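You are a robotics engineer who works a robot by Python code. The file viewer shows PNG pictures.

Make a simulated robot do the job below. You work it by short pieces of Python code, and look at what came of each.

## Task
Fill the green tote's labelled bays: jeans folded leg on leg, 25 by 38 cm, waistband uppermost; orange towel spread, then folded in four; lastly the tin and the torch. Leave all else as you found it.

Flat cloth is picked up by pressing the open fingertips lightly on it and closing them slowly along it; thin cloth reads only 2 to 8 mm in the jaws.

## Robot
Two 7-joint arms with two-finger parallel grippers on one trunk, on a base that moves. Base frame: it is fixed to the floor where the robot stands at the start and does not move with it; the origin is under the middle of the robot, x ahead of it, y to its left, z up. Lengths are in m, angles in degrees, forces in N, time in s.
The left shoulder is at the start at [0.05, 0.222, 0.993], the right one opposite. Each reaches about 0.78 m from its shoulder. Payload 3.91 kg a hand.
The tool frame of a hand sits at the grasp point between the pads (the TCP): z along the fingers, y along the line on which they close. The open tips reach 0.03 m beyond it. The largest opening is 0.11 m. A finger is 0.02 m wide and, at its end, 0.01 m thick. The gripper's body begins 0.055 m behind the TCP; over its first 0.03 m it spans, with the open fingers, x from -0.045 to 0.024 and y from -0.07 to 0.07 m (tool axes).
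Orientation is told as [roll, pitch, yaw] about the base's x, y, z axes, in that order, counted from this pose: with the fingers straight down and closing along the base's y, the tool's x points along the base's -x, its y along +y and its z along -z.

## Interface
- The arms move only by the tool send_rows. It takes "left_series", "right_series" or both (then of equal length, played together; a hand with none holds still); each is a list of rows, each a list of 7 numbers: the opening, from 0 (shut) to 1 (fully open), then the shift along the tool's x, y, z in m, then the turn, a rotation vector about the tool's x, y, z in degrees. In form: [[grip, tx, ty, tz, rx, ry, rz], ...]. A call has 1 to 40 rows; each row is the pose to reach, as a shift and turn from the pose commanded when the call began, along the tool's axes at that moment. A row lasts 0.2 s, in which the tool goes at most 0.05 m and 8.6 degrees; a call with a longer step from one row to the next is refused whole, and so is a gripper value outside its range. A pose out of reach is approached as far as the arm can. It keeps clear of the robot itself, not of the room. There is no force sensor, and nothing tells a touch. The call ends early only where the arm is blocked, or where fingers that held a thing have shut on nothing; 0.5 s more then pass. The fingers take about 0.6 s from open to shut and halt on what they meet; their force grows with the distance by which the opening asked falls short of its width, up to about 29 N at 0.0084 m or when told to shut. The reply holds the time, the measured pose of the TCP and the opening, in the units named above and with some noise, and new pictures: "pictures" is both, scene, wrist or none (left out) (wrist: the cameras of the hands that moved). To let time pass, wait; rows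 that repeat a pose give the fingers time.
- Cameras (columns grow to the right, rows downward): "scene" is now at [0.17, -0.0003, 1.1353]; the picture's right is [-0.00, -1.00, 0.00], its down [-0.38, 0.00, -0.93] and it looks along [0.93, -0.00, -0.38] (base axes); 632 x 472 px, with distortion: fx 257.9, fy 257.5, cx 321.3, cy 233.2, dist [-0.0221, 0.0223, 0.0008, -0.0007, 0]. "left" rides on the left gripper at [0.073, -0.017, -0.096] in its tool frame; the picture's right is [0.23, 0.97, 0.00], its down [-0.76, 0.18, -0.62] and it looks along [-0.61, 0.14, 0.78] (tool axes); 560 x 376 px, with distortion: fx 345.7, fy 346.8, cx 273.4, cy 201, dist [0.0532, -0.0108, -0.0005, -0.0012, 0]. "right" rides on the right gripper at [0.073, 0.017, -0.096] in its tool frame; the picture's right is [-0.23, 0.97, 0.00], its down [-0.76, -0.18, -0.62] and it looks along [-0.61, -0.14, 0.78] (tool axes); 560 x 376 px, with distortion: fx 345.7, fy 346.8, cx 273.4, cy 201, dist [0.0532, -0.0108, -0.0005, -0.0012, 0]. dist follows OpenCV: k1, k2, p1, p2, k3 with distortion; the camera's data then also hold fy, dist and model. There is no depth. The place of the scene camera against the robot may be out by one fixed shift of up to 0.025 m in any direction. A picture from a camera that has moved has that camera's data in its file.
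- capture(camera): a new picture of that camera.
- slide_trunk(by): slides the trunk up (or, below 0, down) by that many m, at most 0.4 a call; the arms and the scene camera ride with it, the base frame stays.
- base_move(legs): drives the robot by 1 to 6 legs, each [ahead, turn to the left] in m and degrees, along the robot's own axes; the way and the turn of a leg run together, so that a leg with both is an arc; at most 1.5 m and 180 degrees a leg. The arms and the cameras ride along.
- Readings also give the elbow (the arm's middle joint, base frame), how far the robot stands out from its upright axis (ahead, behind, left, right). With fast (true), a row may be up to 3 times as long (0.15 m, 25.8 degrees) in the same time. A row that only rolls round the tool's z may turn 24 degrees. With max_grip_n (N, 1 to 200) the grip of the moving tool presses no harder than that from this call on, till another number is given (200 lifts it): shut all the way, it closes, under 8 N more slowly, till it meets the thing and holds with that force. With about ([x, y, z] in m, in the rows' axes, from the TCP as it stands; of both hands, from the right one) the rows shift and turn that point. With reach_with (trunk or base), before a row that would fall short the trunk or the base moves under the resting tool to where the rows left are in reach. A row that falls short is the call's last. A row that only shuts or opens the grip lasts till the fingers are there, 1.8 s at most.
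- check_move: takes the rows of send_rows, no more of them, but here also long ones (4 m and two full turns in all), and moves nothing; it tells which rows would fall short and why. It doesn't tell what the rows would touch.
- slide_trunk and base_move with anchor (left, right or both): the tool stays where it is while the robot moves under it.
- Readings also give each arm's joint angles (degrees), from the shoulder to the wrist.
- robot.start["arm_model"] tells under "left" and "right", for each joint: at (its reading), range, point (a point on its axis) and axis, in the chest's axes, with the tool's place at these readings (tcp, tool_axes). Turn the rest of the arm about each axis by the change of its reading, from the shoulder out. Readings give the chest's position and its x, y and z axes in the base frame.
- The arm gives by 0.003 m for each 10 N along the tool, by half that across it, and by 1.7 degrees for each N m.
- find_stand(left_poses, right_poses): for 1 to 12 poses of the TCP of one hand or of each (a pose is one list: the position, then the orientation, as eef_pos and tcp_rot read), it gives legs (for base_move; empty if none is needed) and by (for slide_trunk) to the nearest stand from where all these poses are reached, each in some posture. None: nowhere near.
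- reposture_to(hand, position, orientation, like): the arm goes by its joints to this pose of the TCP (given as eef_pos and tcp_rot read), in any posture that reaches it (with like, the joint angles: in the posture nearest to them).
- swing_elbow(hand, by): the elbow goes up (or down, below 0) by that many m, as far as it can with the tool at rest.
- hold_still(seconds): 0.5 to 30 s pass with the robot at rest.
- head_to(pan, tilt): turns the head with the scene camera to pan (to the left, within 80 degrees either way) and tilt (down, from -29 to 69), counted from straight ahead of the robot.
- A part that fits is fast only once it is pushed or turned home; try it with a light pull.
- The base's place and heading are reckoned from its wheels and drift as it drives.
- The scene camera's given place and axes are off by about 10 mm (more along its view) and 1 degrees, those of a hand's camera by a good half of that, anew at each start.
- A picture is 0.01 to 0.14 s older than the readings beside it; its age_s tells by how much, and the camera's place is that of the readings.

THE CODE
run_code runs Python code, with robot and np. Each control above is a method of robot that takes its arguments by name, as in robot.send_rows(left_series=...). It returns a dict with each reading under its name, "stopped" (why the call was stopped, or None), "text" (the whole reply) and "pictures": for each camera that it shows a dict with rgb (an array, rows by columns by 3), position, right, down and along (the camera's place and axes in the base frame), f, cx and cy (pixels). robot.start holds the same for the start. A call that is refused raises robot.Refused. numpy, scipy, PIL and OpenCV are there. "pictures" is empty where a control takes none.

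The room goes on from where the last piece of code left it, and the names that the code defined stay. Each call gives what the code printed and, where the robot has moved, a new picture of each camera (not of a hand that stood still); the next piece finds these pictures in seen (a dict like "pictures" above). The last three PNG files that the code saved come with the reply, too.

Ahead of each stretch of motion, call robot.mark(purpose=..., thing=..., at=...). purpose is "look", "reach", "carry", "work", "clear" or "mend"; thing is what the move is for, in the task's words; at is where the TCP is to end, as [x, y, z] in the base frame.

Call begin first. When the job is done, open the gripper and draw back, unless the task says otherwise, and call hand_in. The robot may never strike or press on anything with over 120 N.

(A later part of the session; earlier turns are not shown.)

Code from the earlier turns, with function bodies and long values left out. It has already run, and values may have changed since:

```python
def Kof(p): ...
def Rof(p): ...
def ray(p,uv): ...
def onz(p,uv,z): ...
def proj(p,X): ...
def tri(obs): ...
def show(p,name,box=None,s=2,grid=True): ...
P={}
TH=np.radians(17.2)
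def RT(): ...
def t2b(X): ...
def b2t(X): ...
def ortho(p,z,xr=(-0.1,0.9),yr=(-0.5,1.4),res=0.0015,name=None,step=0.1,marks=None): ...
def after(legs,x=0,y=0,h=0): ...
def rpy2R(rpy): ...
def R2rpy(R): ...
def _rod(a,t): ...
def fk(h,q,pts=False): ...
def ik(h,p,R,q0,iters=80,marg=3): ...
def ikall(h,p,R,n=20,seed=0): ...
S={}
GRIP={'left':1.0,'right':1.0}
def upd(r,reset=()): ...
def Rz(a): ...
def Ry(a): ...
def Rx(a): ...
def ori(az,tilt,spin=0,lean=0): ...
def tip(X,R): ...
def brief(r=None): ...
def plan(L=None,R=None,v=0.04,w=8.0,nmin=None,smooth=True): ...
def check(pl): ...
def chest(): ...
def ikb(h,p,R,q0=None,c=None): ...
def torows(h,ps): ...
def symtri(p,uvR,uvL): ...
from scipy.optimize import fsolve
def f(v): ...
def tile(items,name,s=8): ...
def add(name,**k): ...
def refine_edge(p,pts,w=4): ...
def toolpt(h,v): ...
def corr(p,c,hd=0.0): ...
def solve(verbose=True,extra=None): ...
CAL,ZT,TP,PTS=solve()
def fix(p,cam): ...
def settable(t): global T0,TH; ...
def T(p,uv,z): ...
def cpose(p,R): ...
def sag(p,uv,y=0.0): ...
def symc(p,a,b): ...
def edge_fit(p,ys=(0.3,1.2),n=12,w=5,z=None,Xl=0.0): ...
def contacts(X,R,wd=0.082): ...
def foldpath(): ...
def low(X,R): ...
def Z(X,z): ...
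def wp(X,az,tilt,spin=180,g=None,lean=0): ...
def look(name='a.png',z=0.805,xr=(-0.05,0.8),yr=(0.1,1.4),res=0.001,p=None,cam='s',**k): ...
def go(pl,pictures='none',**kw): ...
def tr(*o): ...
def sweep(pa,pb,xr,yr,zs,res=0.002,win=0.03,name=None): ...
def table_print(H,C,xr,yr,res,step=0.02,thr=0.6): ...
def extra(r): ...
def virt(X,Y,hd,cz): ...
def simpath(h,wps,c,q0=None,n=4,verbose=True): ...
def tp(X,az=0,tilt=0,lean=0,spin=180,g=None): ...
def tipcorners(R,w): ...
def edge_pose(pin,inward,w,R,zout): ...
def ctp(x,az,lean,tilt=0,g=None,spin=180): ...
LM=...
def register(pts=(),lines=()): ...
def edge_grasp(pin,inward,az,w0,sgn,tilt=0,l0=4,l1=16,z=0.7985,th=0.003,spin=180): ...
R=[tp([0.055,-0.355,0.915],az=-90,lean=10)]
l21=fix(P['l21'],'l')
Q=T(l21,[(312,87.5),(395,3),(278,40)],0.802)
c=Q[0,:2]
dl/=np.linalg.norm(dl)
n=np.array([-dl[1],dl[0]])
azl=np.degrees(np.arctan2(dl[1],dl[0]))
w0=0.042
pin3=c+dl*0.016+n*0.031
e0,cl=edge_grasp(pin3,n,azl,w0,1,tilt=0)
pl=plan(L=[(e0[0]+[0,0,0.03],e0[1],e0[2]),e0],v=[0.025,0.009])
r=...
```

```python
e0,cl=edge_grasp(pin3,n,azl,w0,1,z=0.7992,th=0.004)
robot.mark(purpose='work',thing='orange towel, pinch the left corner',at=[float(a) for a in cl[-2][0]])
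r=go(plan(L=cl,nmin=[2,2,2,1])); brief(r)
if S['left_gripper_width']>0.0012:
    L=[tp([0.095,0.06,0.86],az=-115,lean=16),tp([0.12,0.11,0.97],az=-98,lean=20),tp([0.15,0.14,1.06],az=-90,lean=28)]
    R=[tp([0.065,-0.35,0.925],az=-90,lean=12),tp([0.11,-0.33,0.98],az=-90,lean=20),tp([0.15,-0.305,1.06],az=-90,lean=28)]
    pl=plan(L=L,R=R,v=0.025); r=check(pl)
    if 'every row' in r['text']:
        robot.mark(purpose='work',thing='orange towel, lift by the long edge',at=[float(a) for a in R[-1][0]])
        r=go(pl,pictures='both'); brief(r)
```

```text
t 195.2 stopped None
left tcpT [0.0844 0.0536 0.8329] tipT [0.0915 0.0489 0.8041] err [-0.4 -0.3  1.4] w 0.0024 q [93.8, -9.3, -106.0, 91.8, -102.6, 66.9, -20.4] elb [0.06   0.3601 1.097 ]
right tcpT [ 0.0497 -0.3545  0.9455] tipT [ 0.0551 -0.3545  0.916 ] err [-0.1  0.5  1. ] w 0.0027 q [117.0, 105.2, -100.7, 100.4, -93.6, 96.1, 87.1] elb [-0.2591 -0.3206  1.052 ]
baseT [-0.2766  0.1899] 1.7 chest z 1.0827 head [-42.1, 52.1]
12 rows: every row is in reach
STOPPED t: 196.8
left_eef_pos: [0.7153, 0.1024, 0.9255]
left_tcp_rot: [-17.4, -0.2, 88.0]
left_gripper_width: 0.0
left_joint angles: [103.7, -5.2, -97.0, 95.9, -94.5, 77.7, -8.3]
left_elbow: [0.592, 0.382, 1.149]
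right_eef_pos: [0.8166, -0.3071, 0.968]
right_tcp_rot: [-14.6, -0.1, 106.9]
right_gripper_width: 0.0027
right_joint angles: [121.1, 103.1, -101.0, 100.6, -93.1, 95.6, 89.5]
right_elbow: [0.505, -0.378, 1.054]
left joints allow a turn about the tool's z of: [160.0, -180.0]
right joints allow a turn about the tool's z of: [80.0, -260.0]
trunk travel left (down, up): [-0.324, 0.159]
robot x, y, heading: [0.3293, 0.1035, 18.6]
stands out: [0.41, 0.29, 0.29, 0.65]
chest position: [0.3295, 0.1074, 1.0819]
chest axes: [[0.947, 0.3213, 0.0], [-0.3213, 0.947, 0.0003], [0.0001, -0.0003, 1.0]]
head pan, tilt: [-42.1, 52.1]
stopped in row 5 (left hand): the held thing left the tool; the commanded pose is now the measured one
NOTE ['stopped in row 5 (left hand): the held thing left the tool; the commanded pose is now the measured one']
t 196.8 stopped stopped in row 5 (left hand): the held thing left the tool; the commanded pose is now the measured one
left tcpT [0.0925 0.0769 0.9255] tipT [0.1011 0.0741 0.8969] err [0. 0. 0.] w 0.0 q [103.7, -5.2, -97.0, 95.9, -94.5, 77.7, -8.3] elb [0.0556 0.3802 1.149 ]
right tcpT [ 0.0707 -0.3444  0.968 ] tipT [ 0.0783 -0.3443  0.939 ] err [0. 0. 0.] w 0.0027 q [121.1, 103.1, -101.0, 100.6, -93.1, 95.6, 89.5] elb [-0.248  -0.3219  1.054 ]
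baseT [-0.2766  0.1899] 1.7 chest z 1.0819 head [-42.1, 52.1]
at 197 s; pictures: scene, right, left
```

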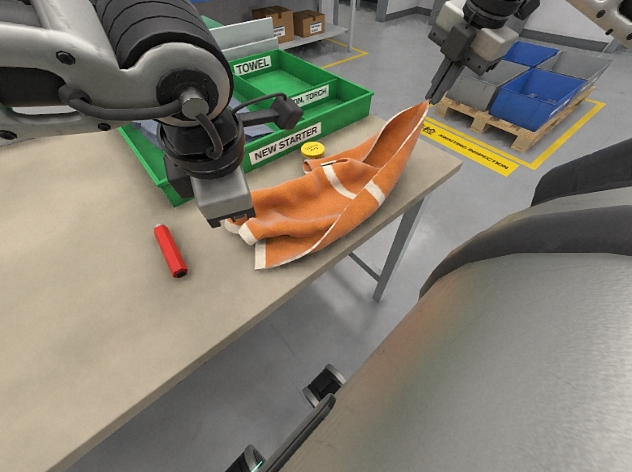

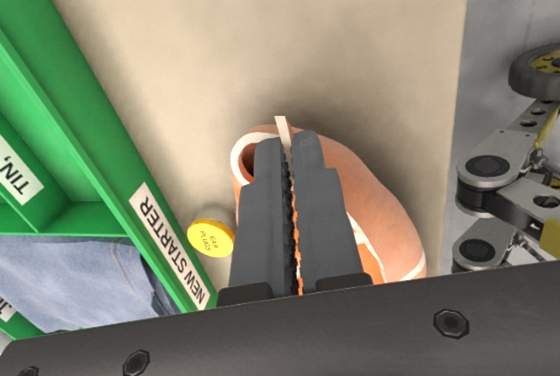

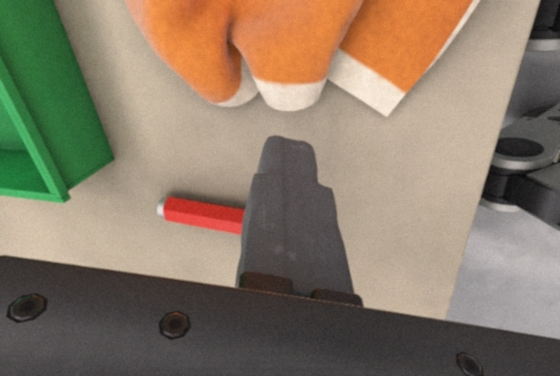

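```python
GRIP['left']=0.0
l22=fix(seen['left'],'l'); s22=fix(seen['scene'],'s')
Q=T(l22,[(389,117),(440,55),(329,79),(340,48)],0.802); print(Q, T(s22,[(254.5,269)],0.802))
look('a.png',z=0.803,xr=(-0.02,0.22),yr=(-0.08,0.16),res=0.0003,cam='l',step=0.02)
```

```text
[[0.06   0.0924 0.802 ]
 [0.0372 0.0577 0.802 ]
 [0.0974 0.0689 0.802 ]
 [0.091  0.0517 0.802 ]] [[0.065  0.0859 0.802 ]]
at 197 s; pictures: a.png
```

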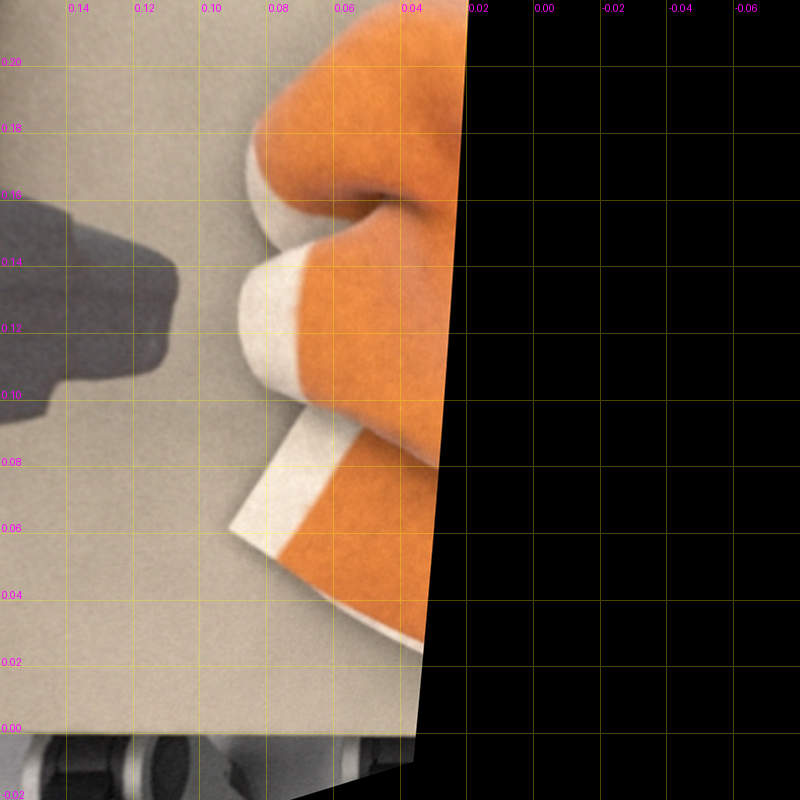

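```python
c=np.array([0.061,0.0915]); n=np.array([0.19,-0.982]); azl=np.degrees(np.arctan2(n[1],n[0]))-90
w0=0.055; pin3=c+n*0.045
e0,cl=edge_grasp(pin3,n,azl,w0,1,z=0.7988,th=0.004,l1=14)
pl=plan(L=[(e0[0]+[0,0,0.035],e0[1],e0[2]),e0],v=[0.025,0.01]); r=check(pl)
if 'every row' in r['text']:
    robot.mark(purpose='mend',thing='orange towel, left corner',at=[float(a) for a in e0[0]])
    r=go(pl,pictures='wrist'); brief(r); show(r['pictures']['left'],'a.png',s=1.5)
    r=go(plan(L=cl,nmin=[3,3,2,1]),pictures='wrist'); brief(r); show(r['pictures']['left'],'b.png',box=(180,40,420,300),s=3)
```

```text
12 rows: every row is in reach
t 200.4 stopped None
left tcpT [0.0636 0.0766 0.8325] tipT [0.064  0.0744 0.8026] err [-0.3  0.3  1.3] w 0.055 q [90.9, -6.8, -102.1, 89.5, -90.0, 73.7, -74.7] elb [0.0625 0.3719 1.082 ]
right tcpT [ 0.0707 -0.344   0.9684] tipT [ 0.0782 -0.3439  0.9394] err [-0.1  0.4  0.4] w 0.0027 q [121.0, 103.1, -101.0, 100.7, -93.1, 95.6, 89.6] elb [-0.248  -0.3219  1.054 ]
baseT [-0.2766  0.1899] 1.7 chest z 1.082 head [-42.1, 52.1]
t 207.6 stopped None
left tcpT [0.0675 0.0567 0.8321] tipT [0.0688 0.0495 0.803 ] err [-0.3  0.3  0.7] w 0.0058 q [88.9, -4.4, -101.2, 92.2, -95.6, 65.4, -72.9] elb [0.0634 0.3852 1.072 ]
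right tcpT [ 0.0706 -0.3441  0.9682] tipT [ 0.0782 -0.344   0.9392] err [-0.1  0.3  0.2] w 0.0027 q [121.0, 103.1, -101.0, 100.7, -93.1, 95.6, 89.6] elb [-0.248  -0.3219  1.054 ]
baseT [-0.2766  0.1899] 1.7 chest z 1.0819 head [-42.1, 52.1]
at 208 s; pictures: scene, left, a.png, b.png
```

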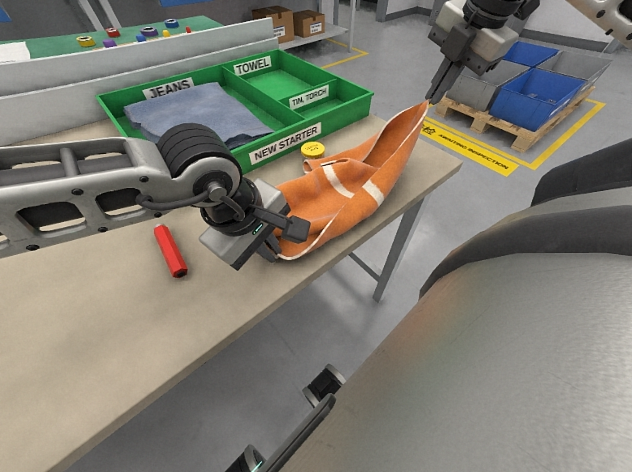

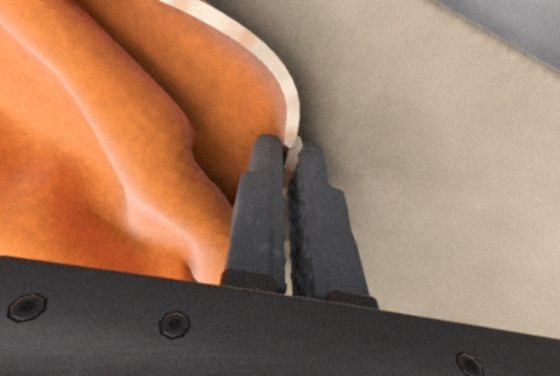

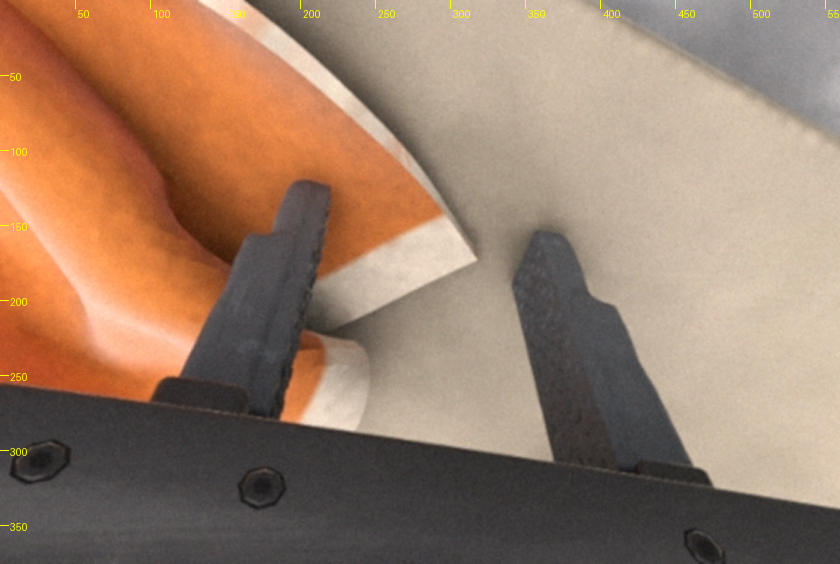

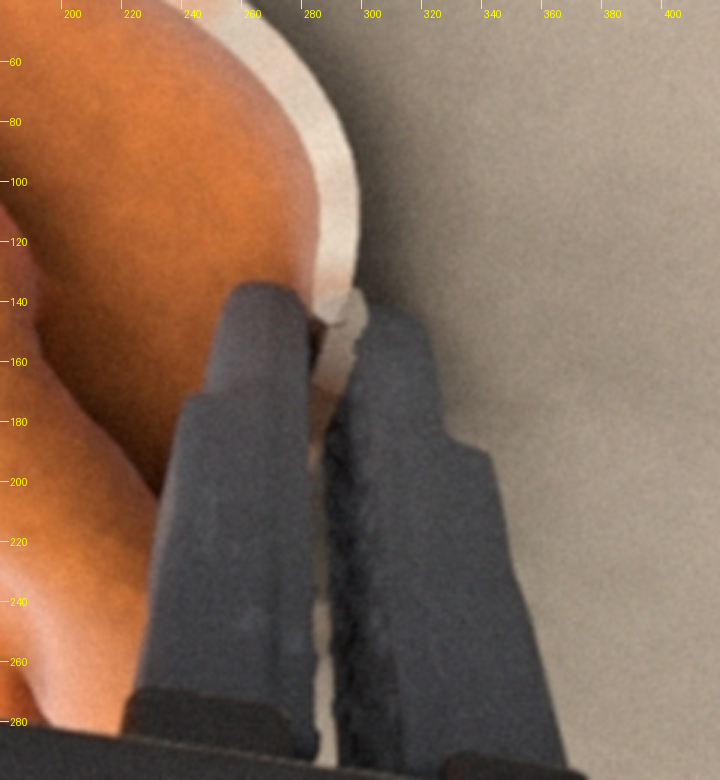

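```python
L=[tp([0.075,0.05,0.86],az=-165,lean=14),tp([0.11,0.085,0.97],az=-148,lean=18),tp([0.15,0.12,1.06],az=-135,lean=24)]
R=[tp([0.08,-0.34,0.945],az=-90,lean=15),tp([0.115,-0.32,0.99],az=-90,lean=20),tp([0.15,-0.30,1.06],az=-90,lean=26)]
pl=plan(L=L,R=R,v=0.022); r=check(pl)
if 'every row' in r['text']:
    robot.mark(purpose='work',thing='orange towel, lift by the long edge',at=[float(a) for a in R[-1][0]+[0,0,0.15]])
    r=go(pl); brief(r)
    if not r['stopped']:
        r=upd(robot.slide_trunk(by=0.15),('left','right')); brief(r)
```

```text
14 rows: every row is in reach
t 211.5 stopped None
left tcpT [0.1409 0.129  1.0875] tipT [0.1495 0.1203 1.0601] err [-0.4  0.4  0.1] w 0.0029 q [112.8, 10.7, -81.7, 92.5, -81.4, 81.7, -51.8] elb [0.0375 0.462  1.199 ]
right tcpT [ 0.1361 -0.3     1.0873] tipT [ 0.1492 -0.2999  1.0603] err [-0.7  0.   0.3] w 0.0027 q [124.5, 88.5, -90.5, 95.4, -89.8, 98.1, 98.6] elb [-0.1857 -0.323   1.097 ]
baseT [-0.2766  0.1899] 1.7 chest z 1.0819 head [-42.1, 52.1]
t 214.2 stopped None
left tcpT [0.1418 0.129  1.2365] tipT [0.1503 0.1203 1.2091] err [0. 0. 0.] w 0.0029 q [113.0, 10.8, -82.1, 92.4, -81.2, 81.4, -51.9] elb [0.0378 0.4629 1.35  ]
right tcpT [ 0.1361 -0.3001  1.236 ] tipT [ 0.1492 -0.3     1.209 ] err [0. 0. 0.] w 0.0027 q [128.0, 88.6, -94.3, 95.5, -89.7, 98.0, 98.7] elb [-0.1857 -0.323   1.247 ]
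baseT [-0.2766  0.1899] 1.7 chest z 1.2313 head [-42.1, 52.1]
at 214 s; pictures: scene, right, left
```

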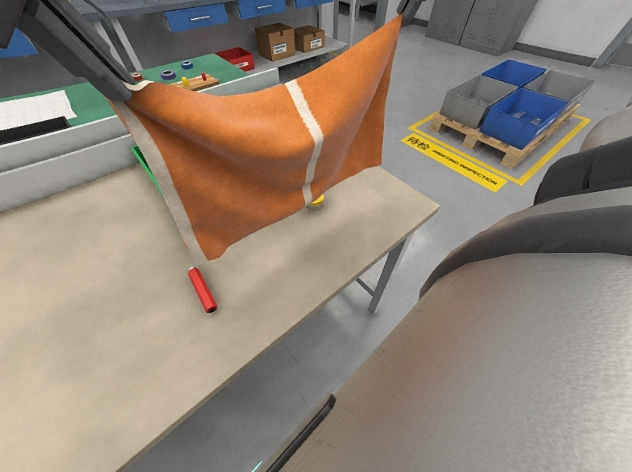

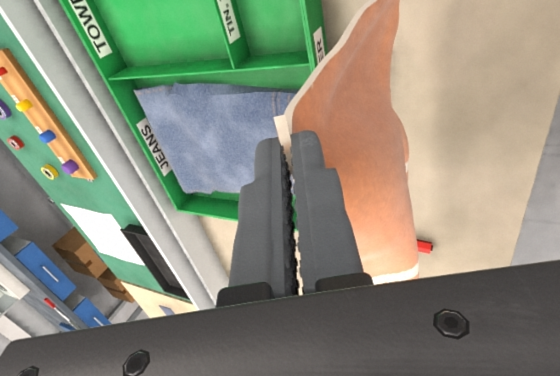

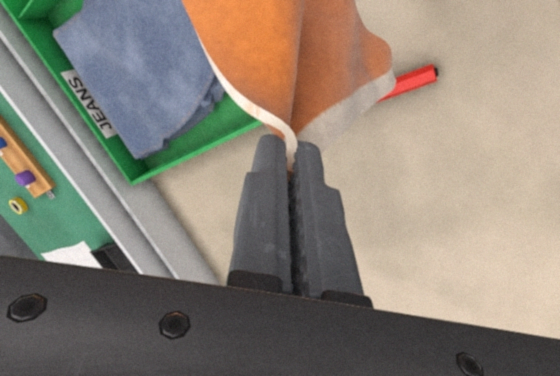

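```python
P['s23']=seen['scene'];P['l23']=seen['left'];P['r23']=seen['right']
s23=fix(P['s23'],'s');l23=fix(P['l23'],'l');r23=fix(P['r23'],'r')
def onX(p,uv,X0):
    o=b2t(p['position']); d=ray(p,uv)@Rz(np.degrees(TH)); t=(X0-o[0])/d[:,0]; return o+d*t[:,None]
top=onX(s23,[(135,90),(160,83),(200,91),(240,94),(290,82),(330,62),(370,35),(402,15)],0.15); print(top, np.linalg.norm(np.diff(top,axis=0),axis=1).sum())
print(onX(s23,[(203,262),(306,207),(383,165)],0.15))
print(tr((s23,(203,262)),(l23,(394,90))), tr((s23,(203,262)),(r23,(418,277))))
show(P['s23'],'a.png',box=(90,0,430,280),s=4)
```

```text
[[ 0.15    0.1071  1.2056]
 [ 0.15    0.0834  1.2059]
 [ 0.15    0.0481  1.1887]
 [ 0.15    0.0026  1.1726]
 [ 0.15   -0.073   1.167 ]
 [ 0.15   -0.1462  1.1755]
 [ 0.15   -0.2276  1.1942]
 [ 0.15   -0.2993  1.2081]] 0.4173023042329175
[[ 0.15    0.1436  0.9289]
 [ 0.15   -0.0867  0.9109]
 [ 0.15   -0.3443  0.8947]]
(array([0.1549, 0.1536, 0.9287]), array([ -6.6,   1.4,  -0.5, -10.5])) (array([0.1416, 0.1393, 0.9228]), array([ 5.6,  3.6, -5.8,  3.6]))
at 214 s; pictures: a.png
```

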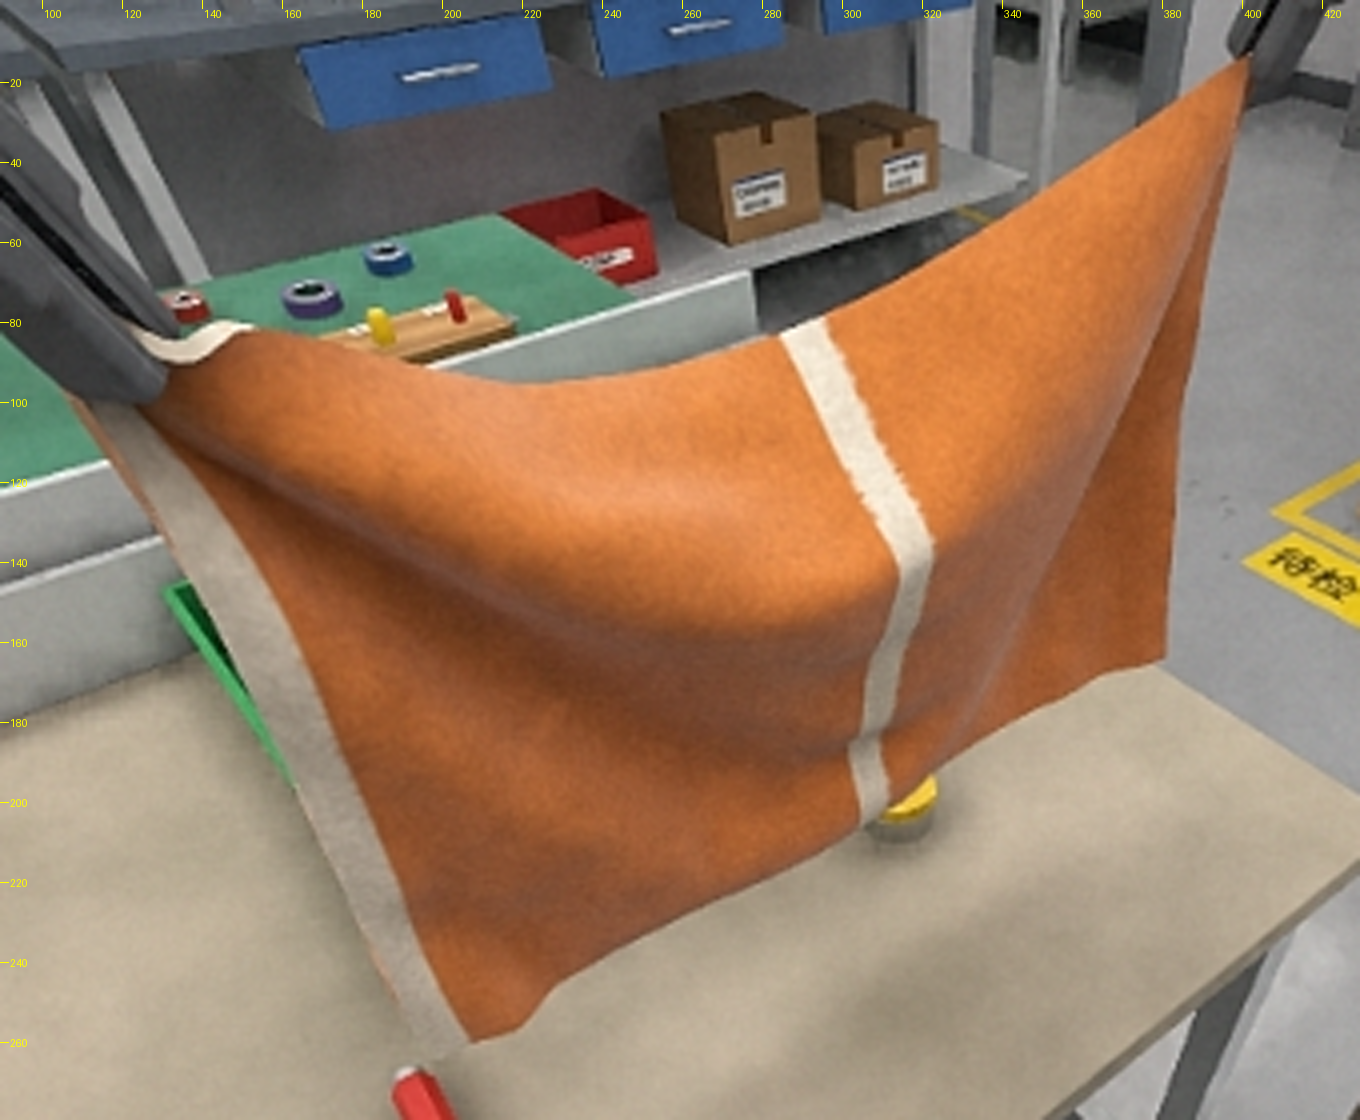

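```python
c=virt(-0.15,0.42,0,1.20)
YR,YL=0.27,0.705
layL=[tp([0.39,YL,1.14],az=-125,lean=35),tp([0.39,YL,1.075],az=-125,lean=35),tp([0.32,YL,1.0],az=-125,lean=33),tp([0.22,YL,0.90],az=-128,lean=30),tp([0.128,YL,0.82],az=-130,lean=30)]
layR=[tp([0.39,YR,1.15],az=-90,lean=38),tp([0.39,YR,1.09],az=-90,lean=38),tp([0.32,YR,1.005],az=-90,lean=35),tp([0.22,YR,0.90],az=-90,lean=32),tp([0.118,YR,0.82],az=-90,lean=30)]
simpath('left',layL,c);simpath('right',layR,c)
x,y=b2t([*S['robot x, y, heading'][:2],0])[:2]; hd=S['robot x, y, heading'][2]-np.degrees(TH)
for a in(60,66,72): print(a,after([[0,a],[0.17,0],[0.11,-a-hd]],x,y,hd))
```

```text
left [101.  65. -82.  95. -81.  73. -94.] 0.0 elbT [0.0426 0.9025 1.2304]
   left [ 94.  67. -85.  98. -85.  64. -94.] 0.0 elbT [0.0335 0.9088 1.2112]
   left [ 87.  78. -90. 115. -93.  55. -88.] 0.0 elbT [-0.0206  0.9298  1.196 ]
   left [  75.   90. -100.  129. -110.   41.  -84.] 0.0 elbT [-0.0796  0.9397  1.1909]
   left [  63.   94. -115.  132. -144.   24.  -67.] 0.0001 elbT [-0.1066  0.9404  1.1938]
   right [ 118.   41. -101.  107. -103.   76.  158.] 0.0 elbT [0.1128 0.0189 1.3081]
   right [ 112.   41. -105.  110. -111.   71.  164.] 0.0 elbT [0.1203 0.0153 1.2846]
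   right [  83.   47.  -86.  126. -128.   85.  169.] 0.0001 elbT [ 0.115  -0.0077  1.1761]
   right [  44.   48.  -72.  139. -155.   94.  169.] 0.0 elbT [ 0.0509 -0.0116  1.0504]
   right [  28.   52.  -75.  141. -161.   89.  169.] 0.0383 elbT [-0.0029 -0.0242  1.0259]
60 (np.float64(-0.10616333442034673), np.float64(0.3933596694534034), np.float64(-1.2722218725854067e-14))
66 (np.float64(-0.12606486901843927), np.float64(0.4049988276187908), np.float64(0.0))
72 (np.float64(-0.14691876253327252), np.float64(0.41461038554902), np.float64(0.0))
at 214 s; pictures: none, as the robot has not moved
```

```python
for Xb in(-0.15,-0.18):
  c=virt(Xb,0.42,0,1.20)
  for az,ln in((-70,25),(-55,25),(-55,32)):
    layR=[tp([0.39,YR,1.15],az=-75,lean=35),tp([0.39,YR,1.09],az=-75,lean=35),tp([0.32,YR,1.005],az=-70,lean=30),tp([0.22,YR,0.90],az=az,lean=ln),tp([0.118,YR,0.82],az=az,lean=ln)]
    print(Xb,az,ln,simpath('right',layR,c,verbose=False))
  far=[edge_pose((0.365,0.27),(-1,0),0.05,ori(-90,0,180,-4),0.7985)]
  print(' farR',simpath('right',far,c,verbose=False),' farL',simpath('left',[edge_pose((0.365,0.70),(-1,0),0.05,ori(-90,0,180,-4),0.7985)],c,verbose=False))
```

```text
-0.15 -70 25 (np.float64(0.01126249098669886), array([  56.6818,   56.1248, -108.6415,  141.    , -161.    ,   72.4482,  169.    ]))
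-0.15 -55 25 (np.float64(0.0027339569585670214), array([  39.3475,   63.659 ,  -91.1368,  141.    , -161.    ,   63.6655,  143.8188]))
-0.15 -55 32 (np.float64(0.0049492101916771515), array([ -33.7196,   21.3811,  -10.026 ,  141.    , -161.    ,   71.6205,   77.8065]))
 farR (np.float64(0.00014219661081743033), array([  80.2743,   16.7653, -112.5131,   53.5493,  -79.682 ,   67.3629,  125.8125]))  farL (np.float64(6.095032899112877e-05), array([  76.7455,   32.1601, -104.1285,   54.3068,  -85.2134,   69.9627,  -67.7279]))
-0.18 -70 25 (np.float64(0.00032764425976266644), array([  59.7323,   55.934 , -109.3168,  138.4627, -161.    ,   69.6607,  169.    ]))
-0.18 -55 25 (np.float64(9.58133986430511e-05), array([  75.0984,   57.2505, -124.61  ,  137.4193, -158.5202,   55.5607,  159.3485]))
-0.18 -55 32 (np.float64(0.00028267119120793026), array([  -4.3068,   56.3053,  -42.672 ,  138.1844, -161.    ,   61.4624,  119.362 ]))
 farR (np.float64(0.00016045983240155237), array([  77.7203,    9.4241, -110.7574,   36.3119,  -76.7298,   70.3906,  116.0911]))  farL (np.float64(7.652990093698642e-05), array([  75.2596,   23.8438, -102.1434,   37.391 ,  -82.81  ,   72.193 ,  -76.5349]))
at 214 s; pictures: none, as the robot has not moved
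```

```python
L=[ctp([0.43,0.215,1.21],-127,30)]; R=[ctp([0.43,-0.215,1.21],-78,32)]
pl=plan(L=L,R=R,v=0.03); r=check(pl)
def f(v): x_,y_,h_=after([[0,v[0]],[v[1],0],[0.06,-v[0]-hd]],x,y,hd); return [x_+0.225,y_-0.43]
v=fsolve(f,[80,0.2]); print(v)
if 'every row' in r['text']:
    robot.mark(purpose='carry',thing='orange towel, to the free part of the table',at=[float(a) for a in t2b([0.19,0.215,1.235])])
    r=go(pl); brief(r)
    if not r['stopped']:
        r=upd(robot.head_to(pan=0,tilt=48))
        r=upd(robot.base_move(legs=[[0,float(v[0])],[float(v[1]),0],[0.06,float(-v[0]-hd)]]),('left','right')); print(extra(r)); brief(r)
```

```text
11 rows: every row is in reach
[84.8863  0.2031]
t 218.6 stopped None
left tcpT [0.1333 0.4315 1.2377] tipT [0.1456 0.423  1.2117] err [-2.   0.1  1.7] w 0.0029 q [108.4, 66.1, -75.8, 116.7, -77.6, 85.4, -72.2] elb [-0.1119  0.6859  1.28  ]
right tcpT [ 0.1456 -0.0101  1.2354] tipT [ 0.1611 -0.0063  1.21  ] err [-0.8  0.7 -0. ] w 0.0026 q [124.5, 63.3, -93.0, 123.6, -86.1, 83.3, 140.0] elb [-0.0838 -0.2797  1.317 ]
baseT [-0.2765  0.19  ] 1.7 chest z 1.2318 head [-42.1, 52.1]
[]
t 229.7 stopped None
left tcpT [0.1912 0.6666 1.2373] tipT [0.2032 0.6578 1.2113] err [0. 0. 0.] w 0.0026 q [108.2, 66.2, -75.7, 116.6, -77.5, 85.3, -72.5] elb [-0.0496  0.9262  1.28  ]
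right tcpT [0.1958 0.2252 1.2356] tipT [0.2114 0.2286 1.2102] err [0. 0. 0.] w 0.0026 q [124.4, 63.1, -92.9, 123.6, -86.3, 83.7, 140.0] elb [-0.0379 -0.0387  1.317 ]
baseT [-0.2232  0.4342] 1.0 chest z 1.2318 head [-0.1, 47.9]
at 230 s; pictures: scene, right, left
```

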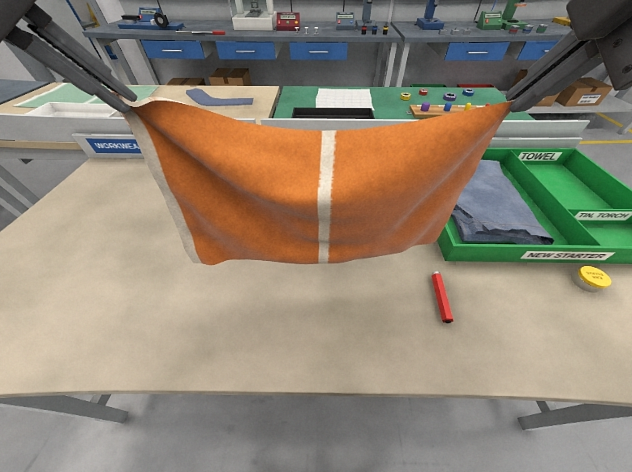

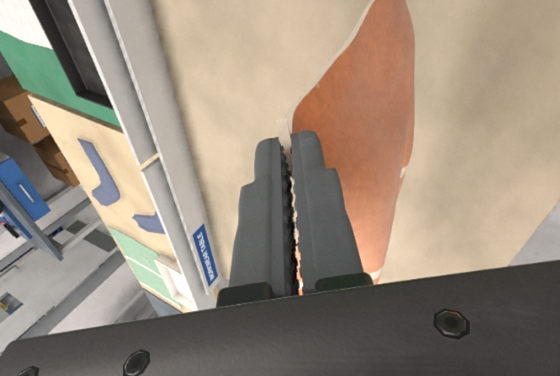

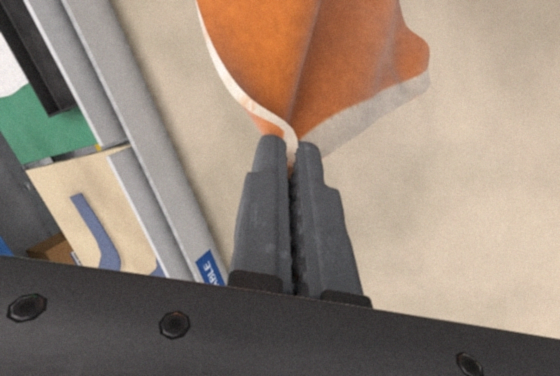

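```python
def autoreg(p,ys=(0.0,0.9),pts=()):
    uv=proj(p,t2b([[0,y,ZT] for y in np.linspace(*ys,6)])); H,W=p['rgb'].shape[:2]
    uv=uv[(uv[:,0]>8)&(uv[:,0]<W-8)&(uv[:,1]>8)&(uv[:,1]<H-8)]
    return refine_edge(p,uv,6)
s24=fix(seen['scene'],'s'); P['s24']=seen['scene']
print(proj(s24,t2b([LM[k] for k in('tFLb','tBRt','BL')])))
tile([(P['s24'],(425,235,470,275)),(P['s24'],(555,130,600,170)),(P['s24'],(70,135,115,175))],'a.png',s=8)
print(edge_fit(s24,ys=(0.0,0.9),n=6,w=5))
```

```text
[[443.8841 260.9792]
 [573.1632 147.2596]
 [ 83.5693 160.3284]]
[[-0.0048  0.0034  0.7959]
 [ 0.0052  0.1779  0.7959]
 [ 0.0061  0.3593  0.7959]
 [ 0.007   0.541   0.7959]
 [ 0.0055  0.7223  0.7959]
 [ 0.0065  0.9048  0.7959]]
at 230 s; pictures: a.png
```

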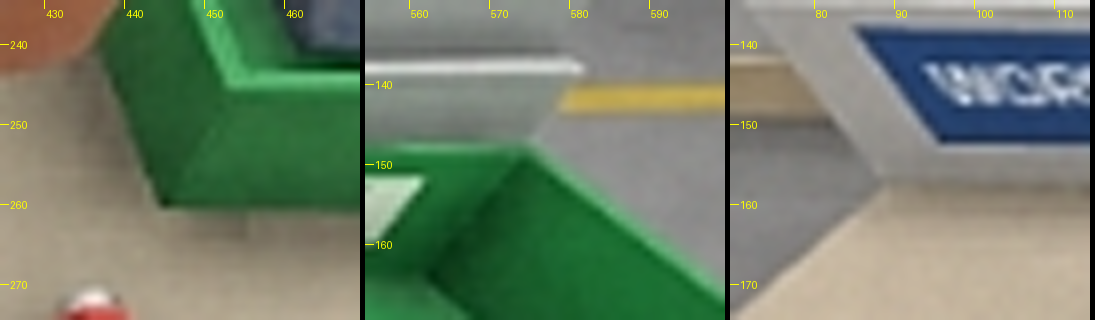

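```python
uv=autoreg(s24,(0.18,0.9))
register([(s24,'tFLb',(444.5,260.3)),(s24,'tBRt',(575,147.5)),(s24,'BL',(88.5,157.5))],[(s24,u,0,ZT) for u in uv])
YR,YL=0.262,0.706
layL=[tp([0.36,0.69,1.19],az=-125,lean=36),tp([0.435,YL,1.12],az=-125,lean=38),tp([0.425,YL,1.065],az=-125,lean=38),tp([0.355,YL,0.995],az=-125,lean=35),tp([0.26,YL,0.90],az=-128,lean=32),tp([0.165,YL,0.822],az=-130,lean=32)]
layR=[tp([0.36,0.252,1.20],az=-76,lean=36),tp([0.435,YR,1.135],az=-75,lean=38),tp([0.425,YR,1.08],az=-75,lean=38),tp([0.355,YR,1.005],az=-72,lean=35),tp([0.255,YR,0.905],az=-68,lean=32),tp([0.155,YR,0.822],az=-65,lean=32)]
r=check(plan(L=layL,R=layR,v=0.025))
if 'every row' in r['text']:
    robot.mark(purpose='work',thing='orange towel, spread it on the table',at=[float(a) for a in layR[-1][0]])
    r=go(plan(L=layL,R=layR,v=[0.03,0.028,0.02,0.022,0.022,0.022]),pictures='both'); brief(r)
    look(z=0.802,xr=(0.0,0.6),yr=(0.1,0.9),res=0.0008,p=r['pictures']['scene'],step=0.05)
```

```text
resid [ 0.8 -0.9 -0.1 -0.6 -1.2  1.4  0.2  0.3  1.2  1.  -1.2 -1.5] shift [ 0.0051 -0.0024 -0.2578]
32 rows: every row is in reach
t 238.9 stopped None
left tcpT [0.1531 0.7159 0.8471] tipT [0.1654 0.7056 0.8217] err [ 0.3 -0.3 -0.3] w 0.0026 q [54.3, 72.9, -95.9, 111.9, -125.6, 26.3, -77.3] elb [-0.102   0.9429  1.168 ]
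right tcpT [0.1403 0.2548 0.8472] tipT [0.1548 0.2616 0.8218] err [-0.3 -0.5 -0.2] w 0.0026 q [53.2, 61.5, -99.8, 122.9, -162.4, 48.3, 155.6] elb [-0.043  -0.0316  1.134 ]
baseT [-0.2294  0.4369] 1.3 chest z 1.2318 head [-0.1, 47.9]
at 239 s; pictures: scene, right, left, a.png
```

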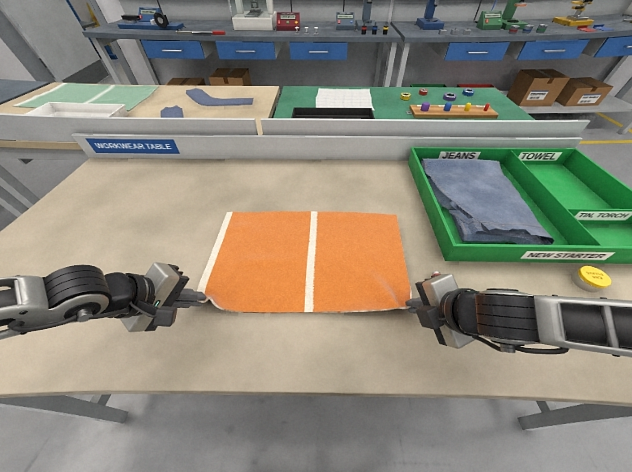

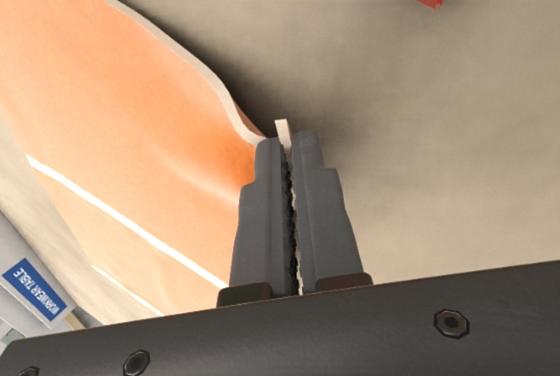

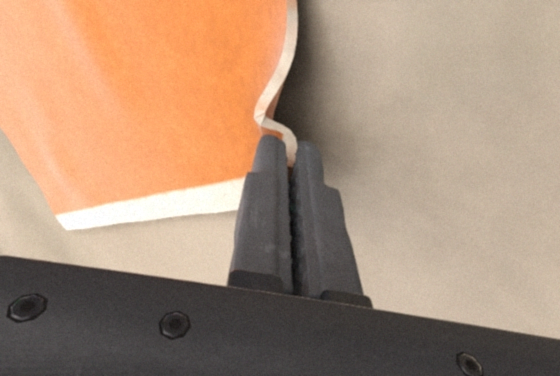

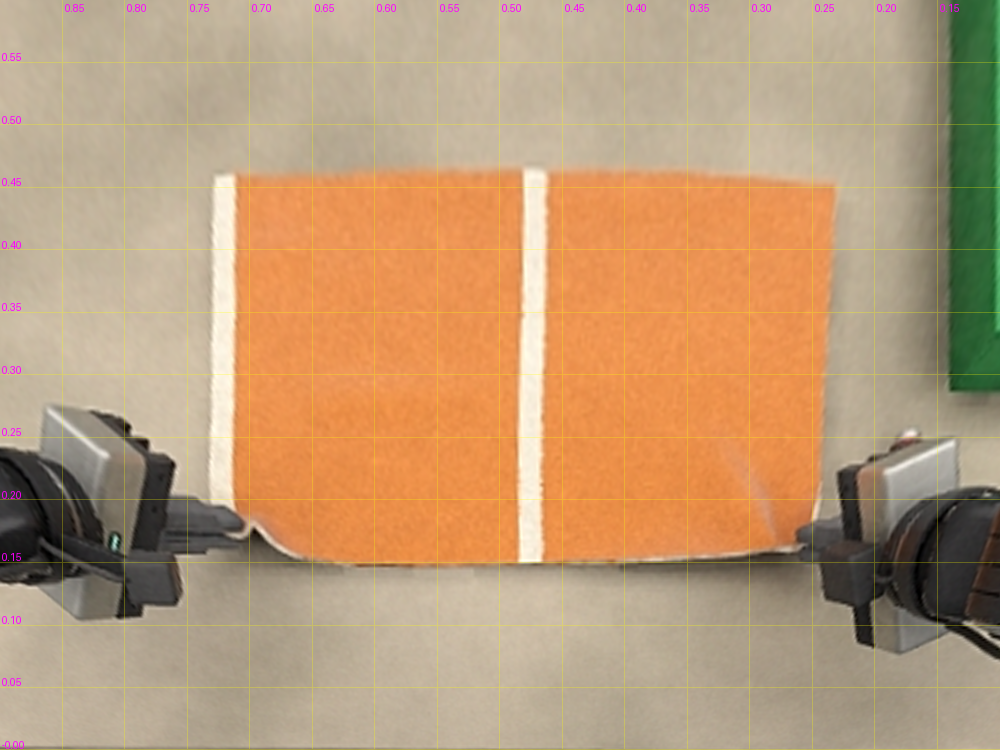

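```python
L=[tp([0.148,0.713,0.812],az=-130,lean=27),tp([0.144,0.716,0.813],az=-130,lean=27,g=0.25),tp([0.125,0.735,0.85],az=-128,lean=22,g=0.35),tp([0.20,0.73,0.92],az=-110,lean=10,g=0.45),tp([0.31,0.71,0.91],az=-90,lean=-4,g=0.5)]
R=[tp([0.138,0.257,0.812],az=-62,lean=26),tp([0.133,0.255,0.813],az=-62,lean=26,g=0.25),tp([0.112,0.245,0.85],az=-62,lean=20,g=0.35),tp([0.20,0.25,0.92],az=-75,lean=10,g=0.45),tp([0.31,0.26,0.91],az=-90,lean=-4,g=0.5)]
pl=plan(L=L,R=R,v=[0.012,0.02,0.022,0.035,0.035],nmin=[1,2,1,1,1]); r=check(pl)
if 'every row' in r['text']:
    robot.mark(purpose='clear',thing='orange towel, spread',at=[float(a) for a in R[-1][0]])
    r=go(pl,pictures='both'); brief(r)
    look(z=0.802,xr=(0.0,0.6),yr=(0.1,0.9),res=0.0008,p=r['pictures']['scene'],step=0.05)
```

```text
15 rows: every row is in reach
t 243.0 stopped None
left tcpT [0.3123 0.7103 0.9402] tipT [0.3102 0.7102 0.9103] err [0.2 0.3 0.3] w 0.0538 q [76.7, 35.2, -86.3, 63.0, -95.9, 85.0, -63.2] elb [0.0635 0.8226 1.175 ]
right tcpT [0.3117 0.2597 0.9402] tipT [0.3097 0.2597 0.9103] err [-0.4 -0.3  0.3] w 0.0538 q [75.8, 29.3, -85.2, 67.2, -98.2, 86.1, 128.8] elb [0.0906 0.0945 1.168 ]
baseT [-0.2294  0.4369] 1.3 chest z 1.2323 head [-0.1, 47.9]
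at 243 s; pictures: scene, right, left, a.png
```

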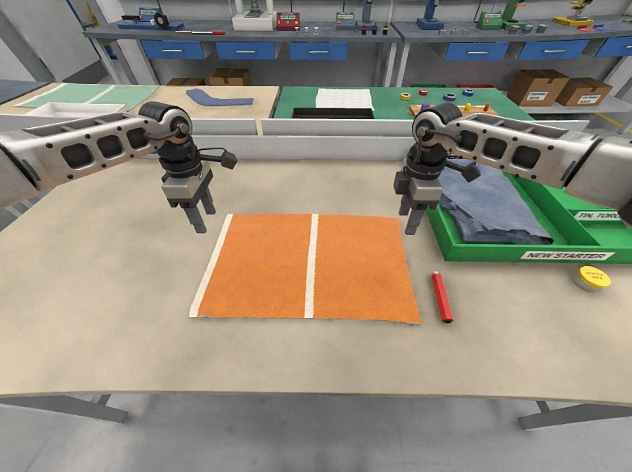

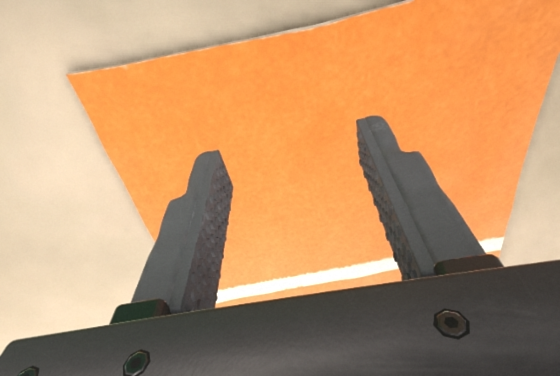

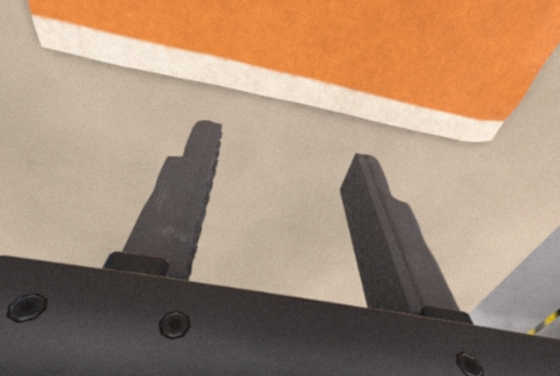

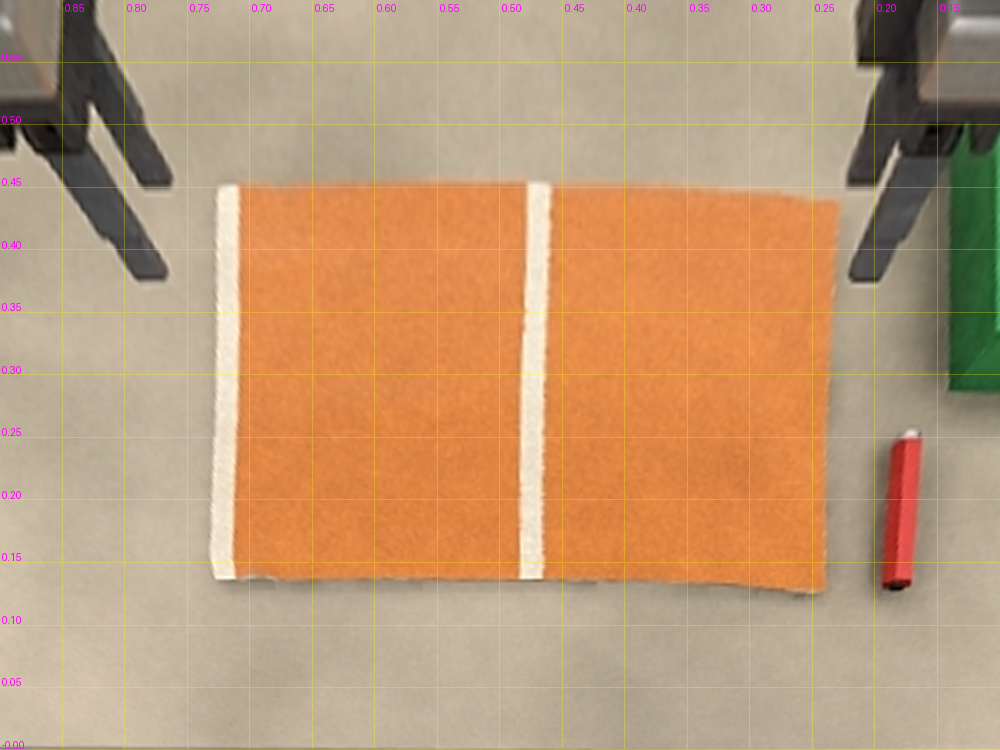

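```python
P['s25']=seen['scene']
eL,cL=edge_grasp((0.409,0.688),(-1,0),-90,0.054,-1,z=0.7988,th=0.004,l1=10)
eR,cR_=edge_grasp((0.398,0.266),(-1,0),-91,0.054,-1,z=0.7988,th=0.004,l1=10)
for cz in(1.13,1.17):
    c=virt(-0.113,0.439,1.3,cz)
    print(cz,simpath('left',[eL]+cL[:-1],c,verbose=False),simpath('right',[eR]+cR_[:-1],c,verbose=False))
    for Xb in(-0.23,-0.26):
      c=virt(Xb,0.437,1.3,cz)
      for az,ln in((-90,30),(-80,30),(-90,38)):
        w,q=simpath('right',[tp([0.23,0.27,0.905],az=-90,lean=12),tp([0.19,0.273,0.87],az=az,lean=ln*0.8),tp([0.155,0.275,0.822],az=az,lean=ln)],c,verbose=False)
        w2,q2=simpath('left',[tp([0.23,0.69,0.905],az=-90,lean=12),tp([0.165,0.693,0.822],az=-90,lean=ln)],c,verbose=False)
        print('  ',Xb,az,ln,round(w,4),np.round(q),round(w2,4),np.round(q2))
```

```text
1.13 (np.float64(3.964337434261957e-05), array([ 76.3616,  30.4034, -86.8064,  58.9082, -93.584 ,  89.6403, -62.8577])) (np.float64(8.897938879790319e-05), array([ 74.7829,  28.7404, -85.151 ,  66.9772, -94.8088,  90.0984, 130.2901]))
   -0.23 -90 30 0.0002 [  47.   53.  -74.  136. -151.   89.  169.] 0.0001 [  66.   71.  -93.  133. -143.   67.  -17.]
   -0.23 -80 30 0.0001 [  66.   58.  -94.  137. -146.   75.  168.] 0.0001 [  66.   71.  -93.  133. -143.   67.  -17.]
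   -0.23 -90 38 0.0078 [  41.   53.  -73.  138. -161.   88.  169.] 0.0001 [  62.   72.  -95.  136. -158.   64.   -9.]
   -0.26 -90 30 0.0001 [  55.   52.  -79.  130. -146.   84.  169.] 0.0001 [  68.   67.  -92.  127. -139.   65.  -20.]
   -0.26 -80 30 0.0 [  67.   57.  -93.  131. -143.   72.  164.] 0.0001 [  68.   67.  -92.  127. -139.   65.  -20.]
   -0.26 -90 38 0.0003 [  45.   52.  -75.  133. -161.   85.  169.] 0.0002 [  64.   69.  -93.  131. -154.   63.  -12.]
1.17 (np.float64(0.00017800163876444583), array([ 72.6972,  28.1227, -87.6599,  54.2729, -94.7905,  85.4407, -65.0686])) (np.float64(7.051708582610732e-05), array([ 71.2159,  26.8332, -86.3146,  62.8297, -96.5172,  85.9179, 128.2128]))
   -0.23 -90 30 0.0001 [  42.   52.  -76.  132. -157.   84.  169.] 0.0001 [  61.   68.  -95.  129. -150.   63.  -14.]
   -0.23 -80 30 0.0001 [  61.   57.  -96.  132. -153.   71.  169.] 0.0001 [  61.   68.  -95.  129. -150.   63.  -14.]
   -0.23 -90 38 0.0198 [  41.   53.  -77.  133. -161.   81.  169.] 0.0058 [  13.   63.  -45.  131. -161.   66.  -28.]
   -0.26 -90 30 0.0001 [  50.   51.  -81.  126. -153.   80.  169.] 0.0001 [  63.   65.  -94.  123. -146.   61.  -17.]
   -0.26 -80 30 0.0 [  63.   55.  -95.  126. -149.   68.  166.] 0.0001 [  63.   65.  -94.  123. -146.   61.  -17.]
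   -0.26 -90 38 0.0119 [  44.   52.  -78.  128. -161.   79.  169.] 0.0002 [  59.   66.  -95.  126. -161.   59.   -9.]
at 243 s; pictures: none, as the robot has not moved
```

```python
robot.mark(purpose='reach',thing='orange towel, far corners',at=[float(a) for a in eR[0]])
r=upd(robot.base_move(legs=[[0.11,-1.3]]),('left','right')); s26=fix(r['pictures']['scene'],'s')
r=upd(robot.slide_trunk(by=-0.07),('left','right')); brief(r)
print(proj(s26,t2b([LM[k] for k in('tFLb','tBRt','BL')])))
l26=look('a.png',z=0.802,xr=(0.3,0.52),yr=(0.55,0.8),res=0.0004,cam='l',step=0.02,p=robot.capture(camera='left')['pictures']['left'])
r26=look('b.png',z=0.802,xr=(0.3,0.52),yr=(0.18,0.43),res=0.0004,cam='r',step=0.02,p=robot.capture(camera='right')['pictures']['right'])
ortho(s26,0.802,xr=(0.0,0.6),yr=(0.1,0.9),res=0.0008,name='c.png',step=0.05)
```

```text
t 245.9 stopped None
left tcpT [0.4285 0.6996 0.8711] tipT [0.4264 0.6995 0.8412] err [0. 0. 0.] w 0.0538 q [76.3, 35.2, -85.8, 63.0, -96.3, 85.1, -63.2] elb [0.1817 0.8166 1.105 ]
right tcpT [0.4177 0.2488 0.8712] tipT [0.4157 0.2488 0.8413] err [0. 0. 0.] w 0.0538 q [75.5, 29.3, -84.9, 67.2, -98.5, 86.1, 128.8] elb [0.1923 0.0892 1.098 ]
baseT [-0.1165  0.4417] -0.1 chest z 1.1643 head [-0.1, 47.9]
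[[455.977  296.4249]
 [587.7732 161.1365]
 [ 57.1691 179.777 ]]
at 246 s; pictures: scene, right, left, a.png, b.png, c.png
```

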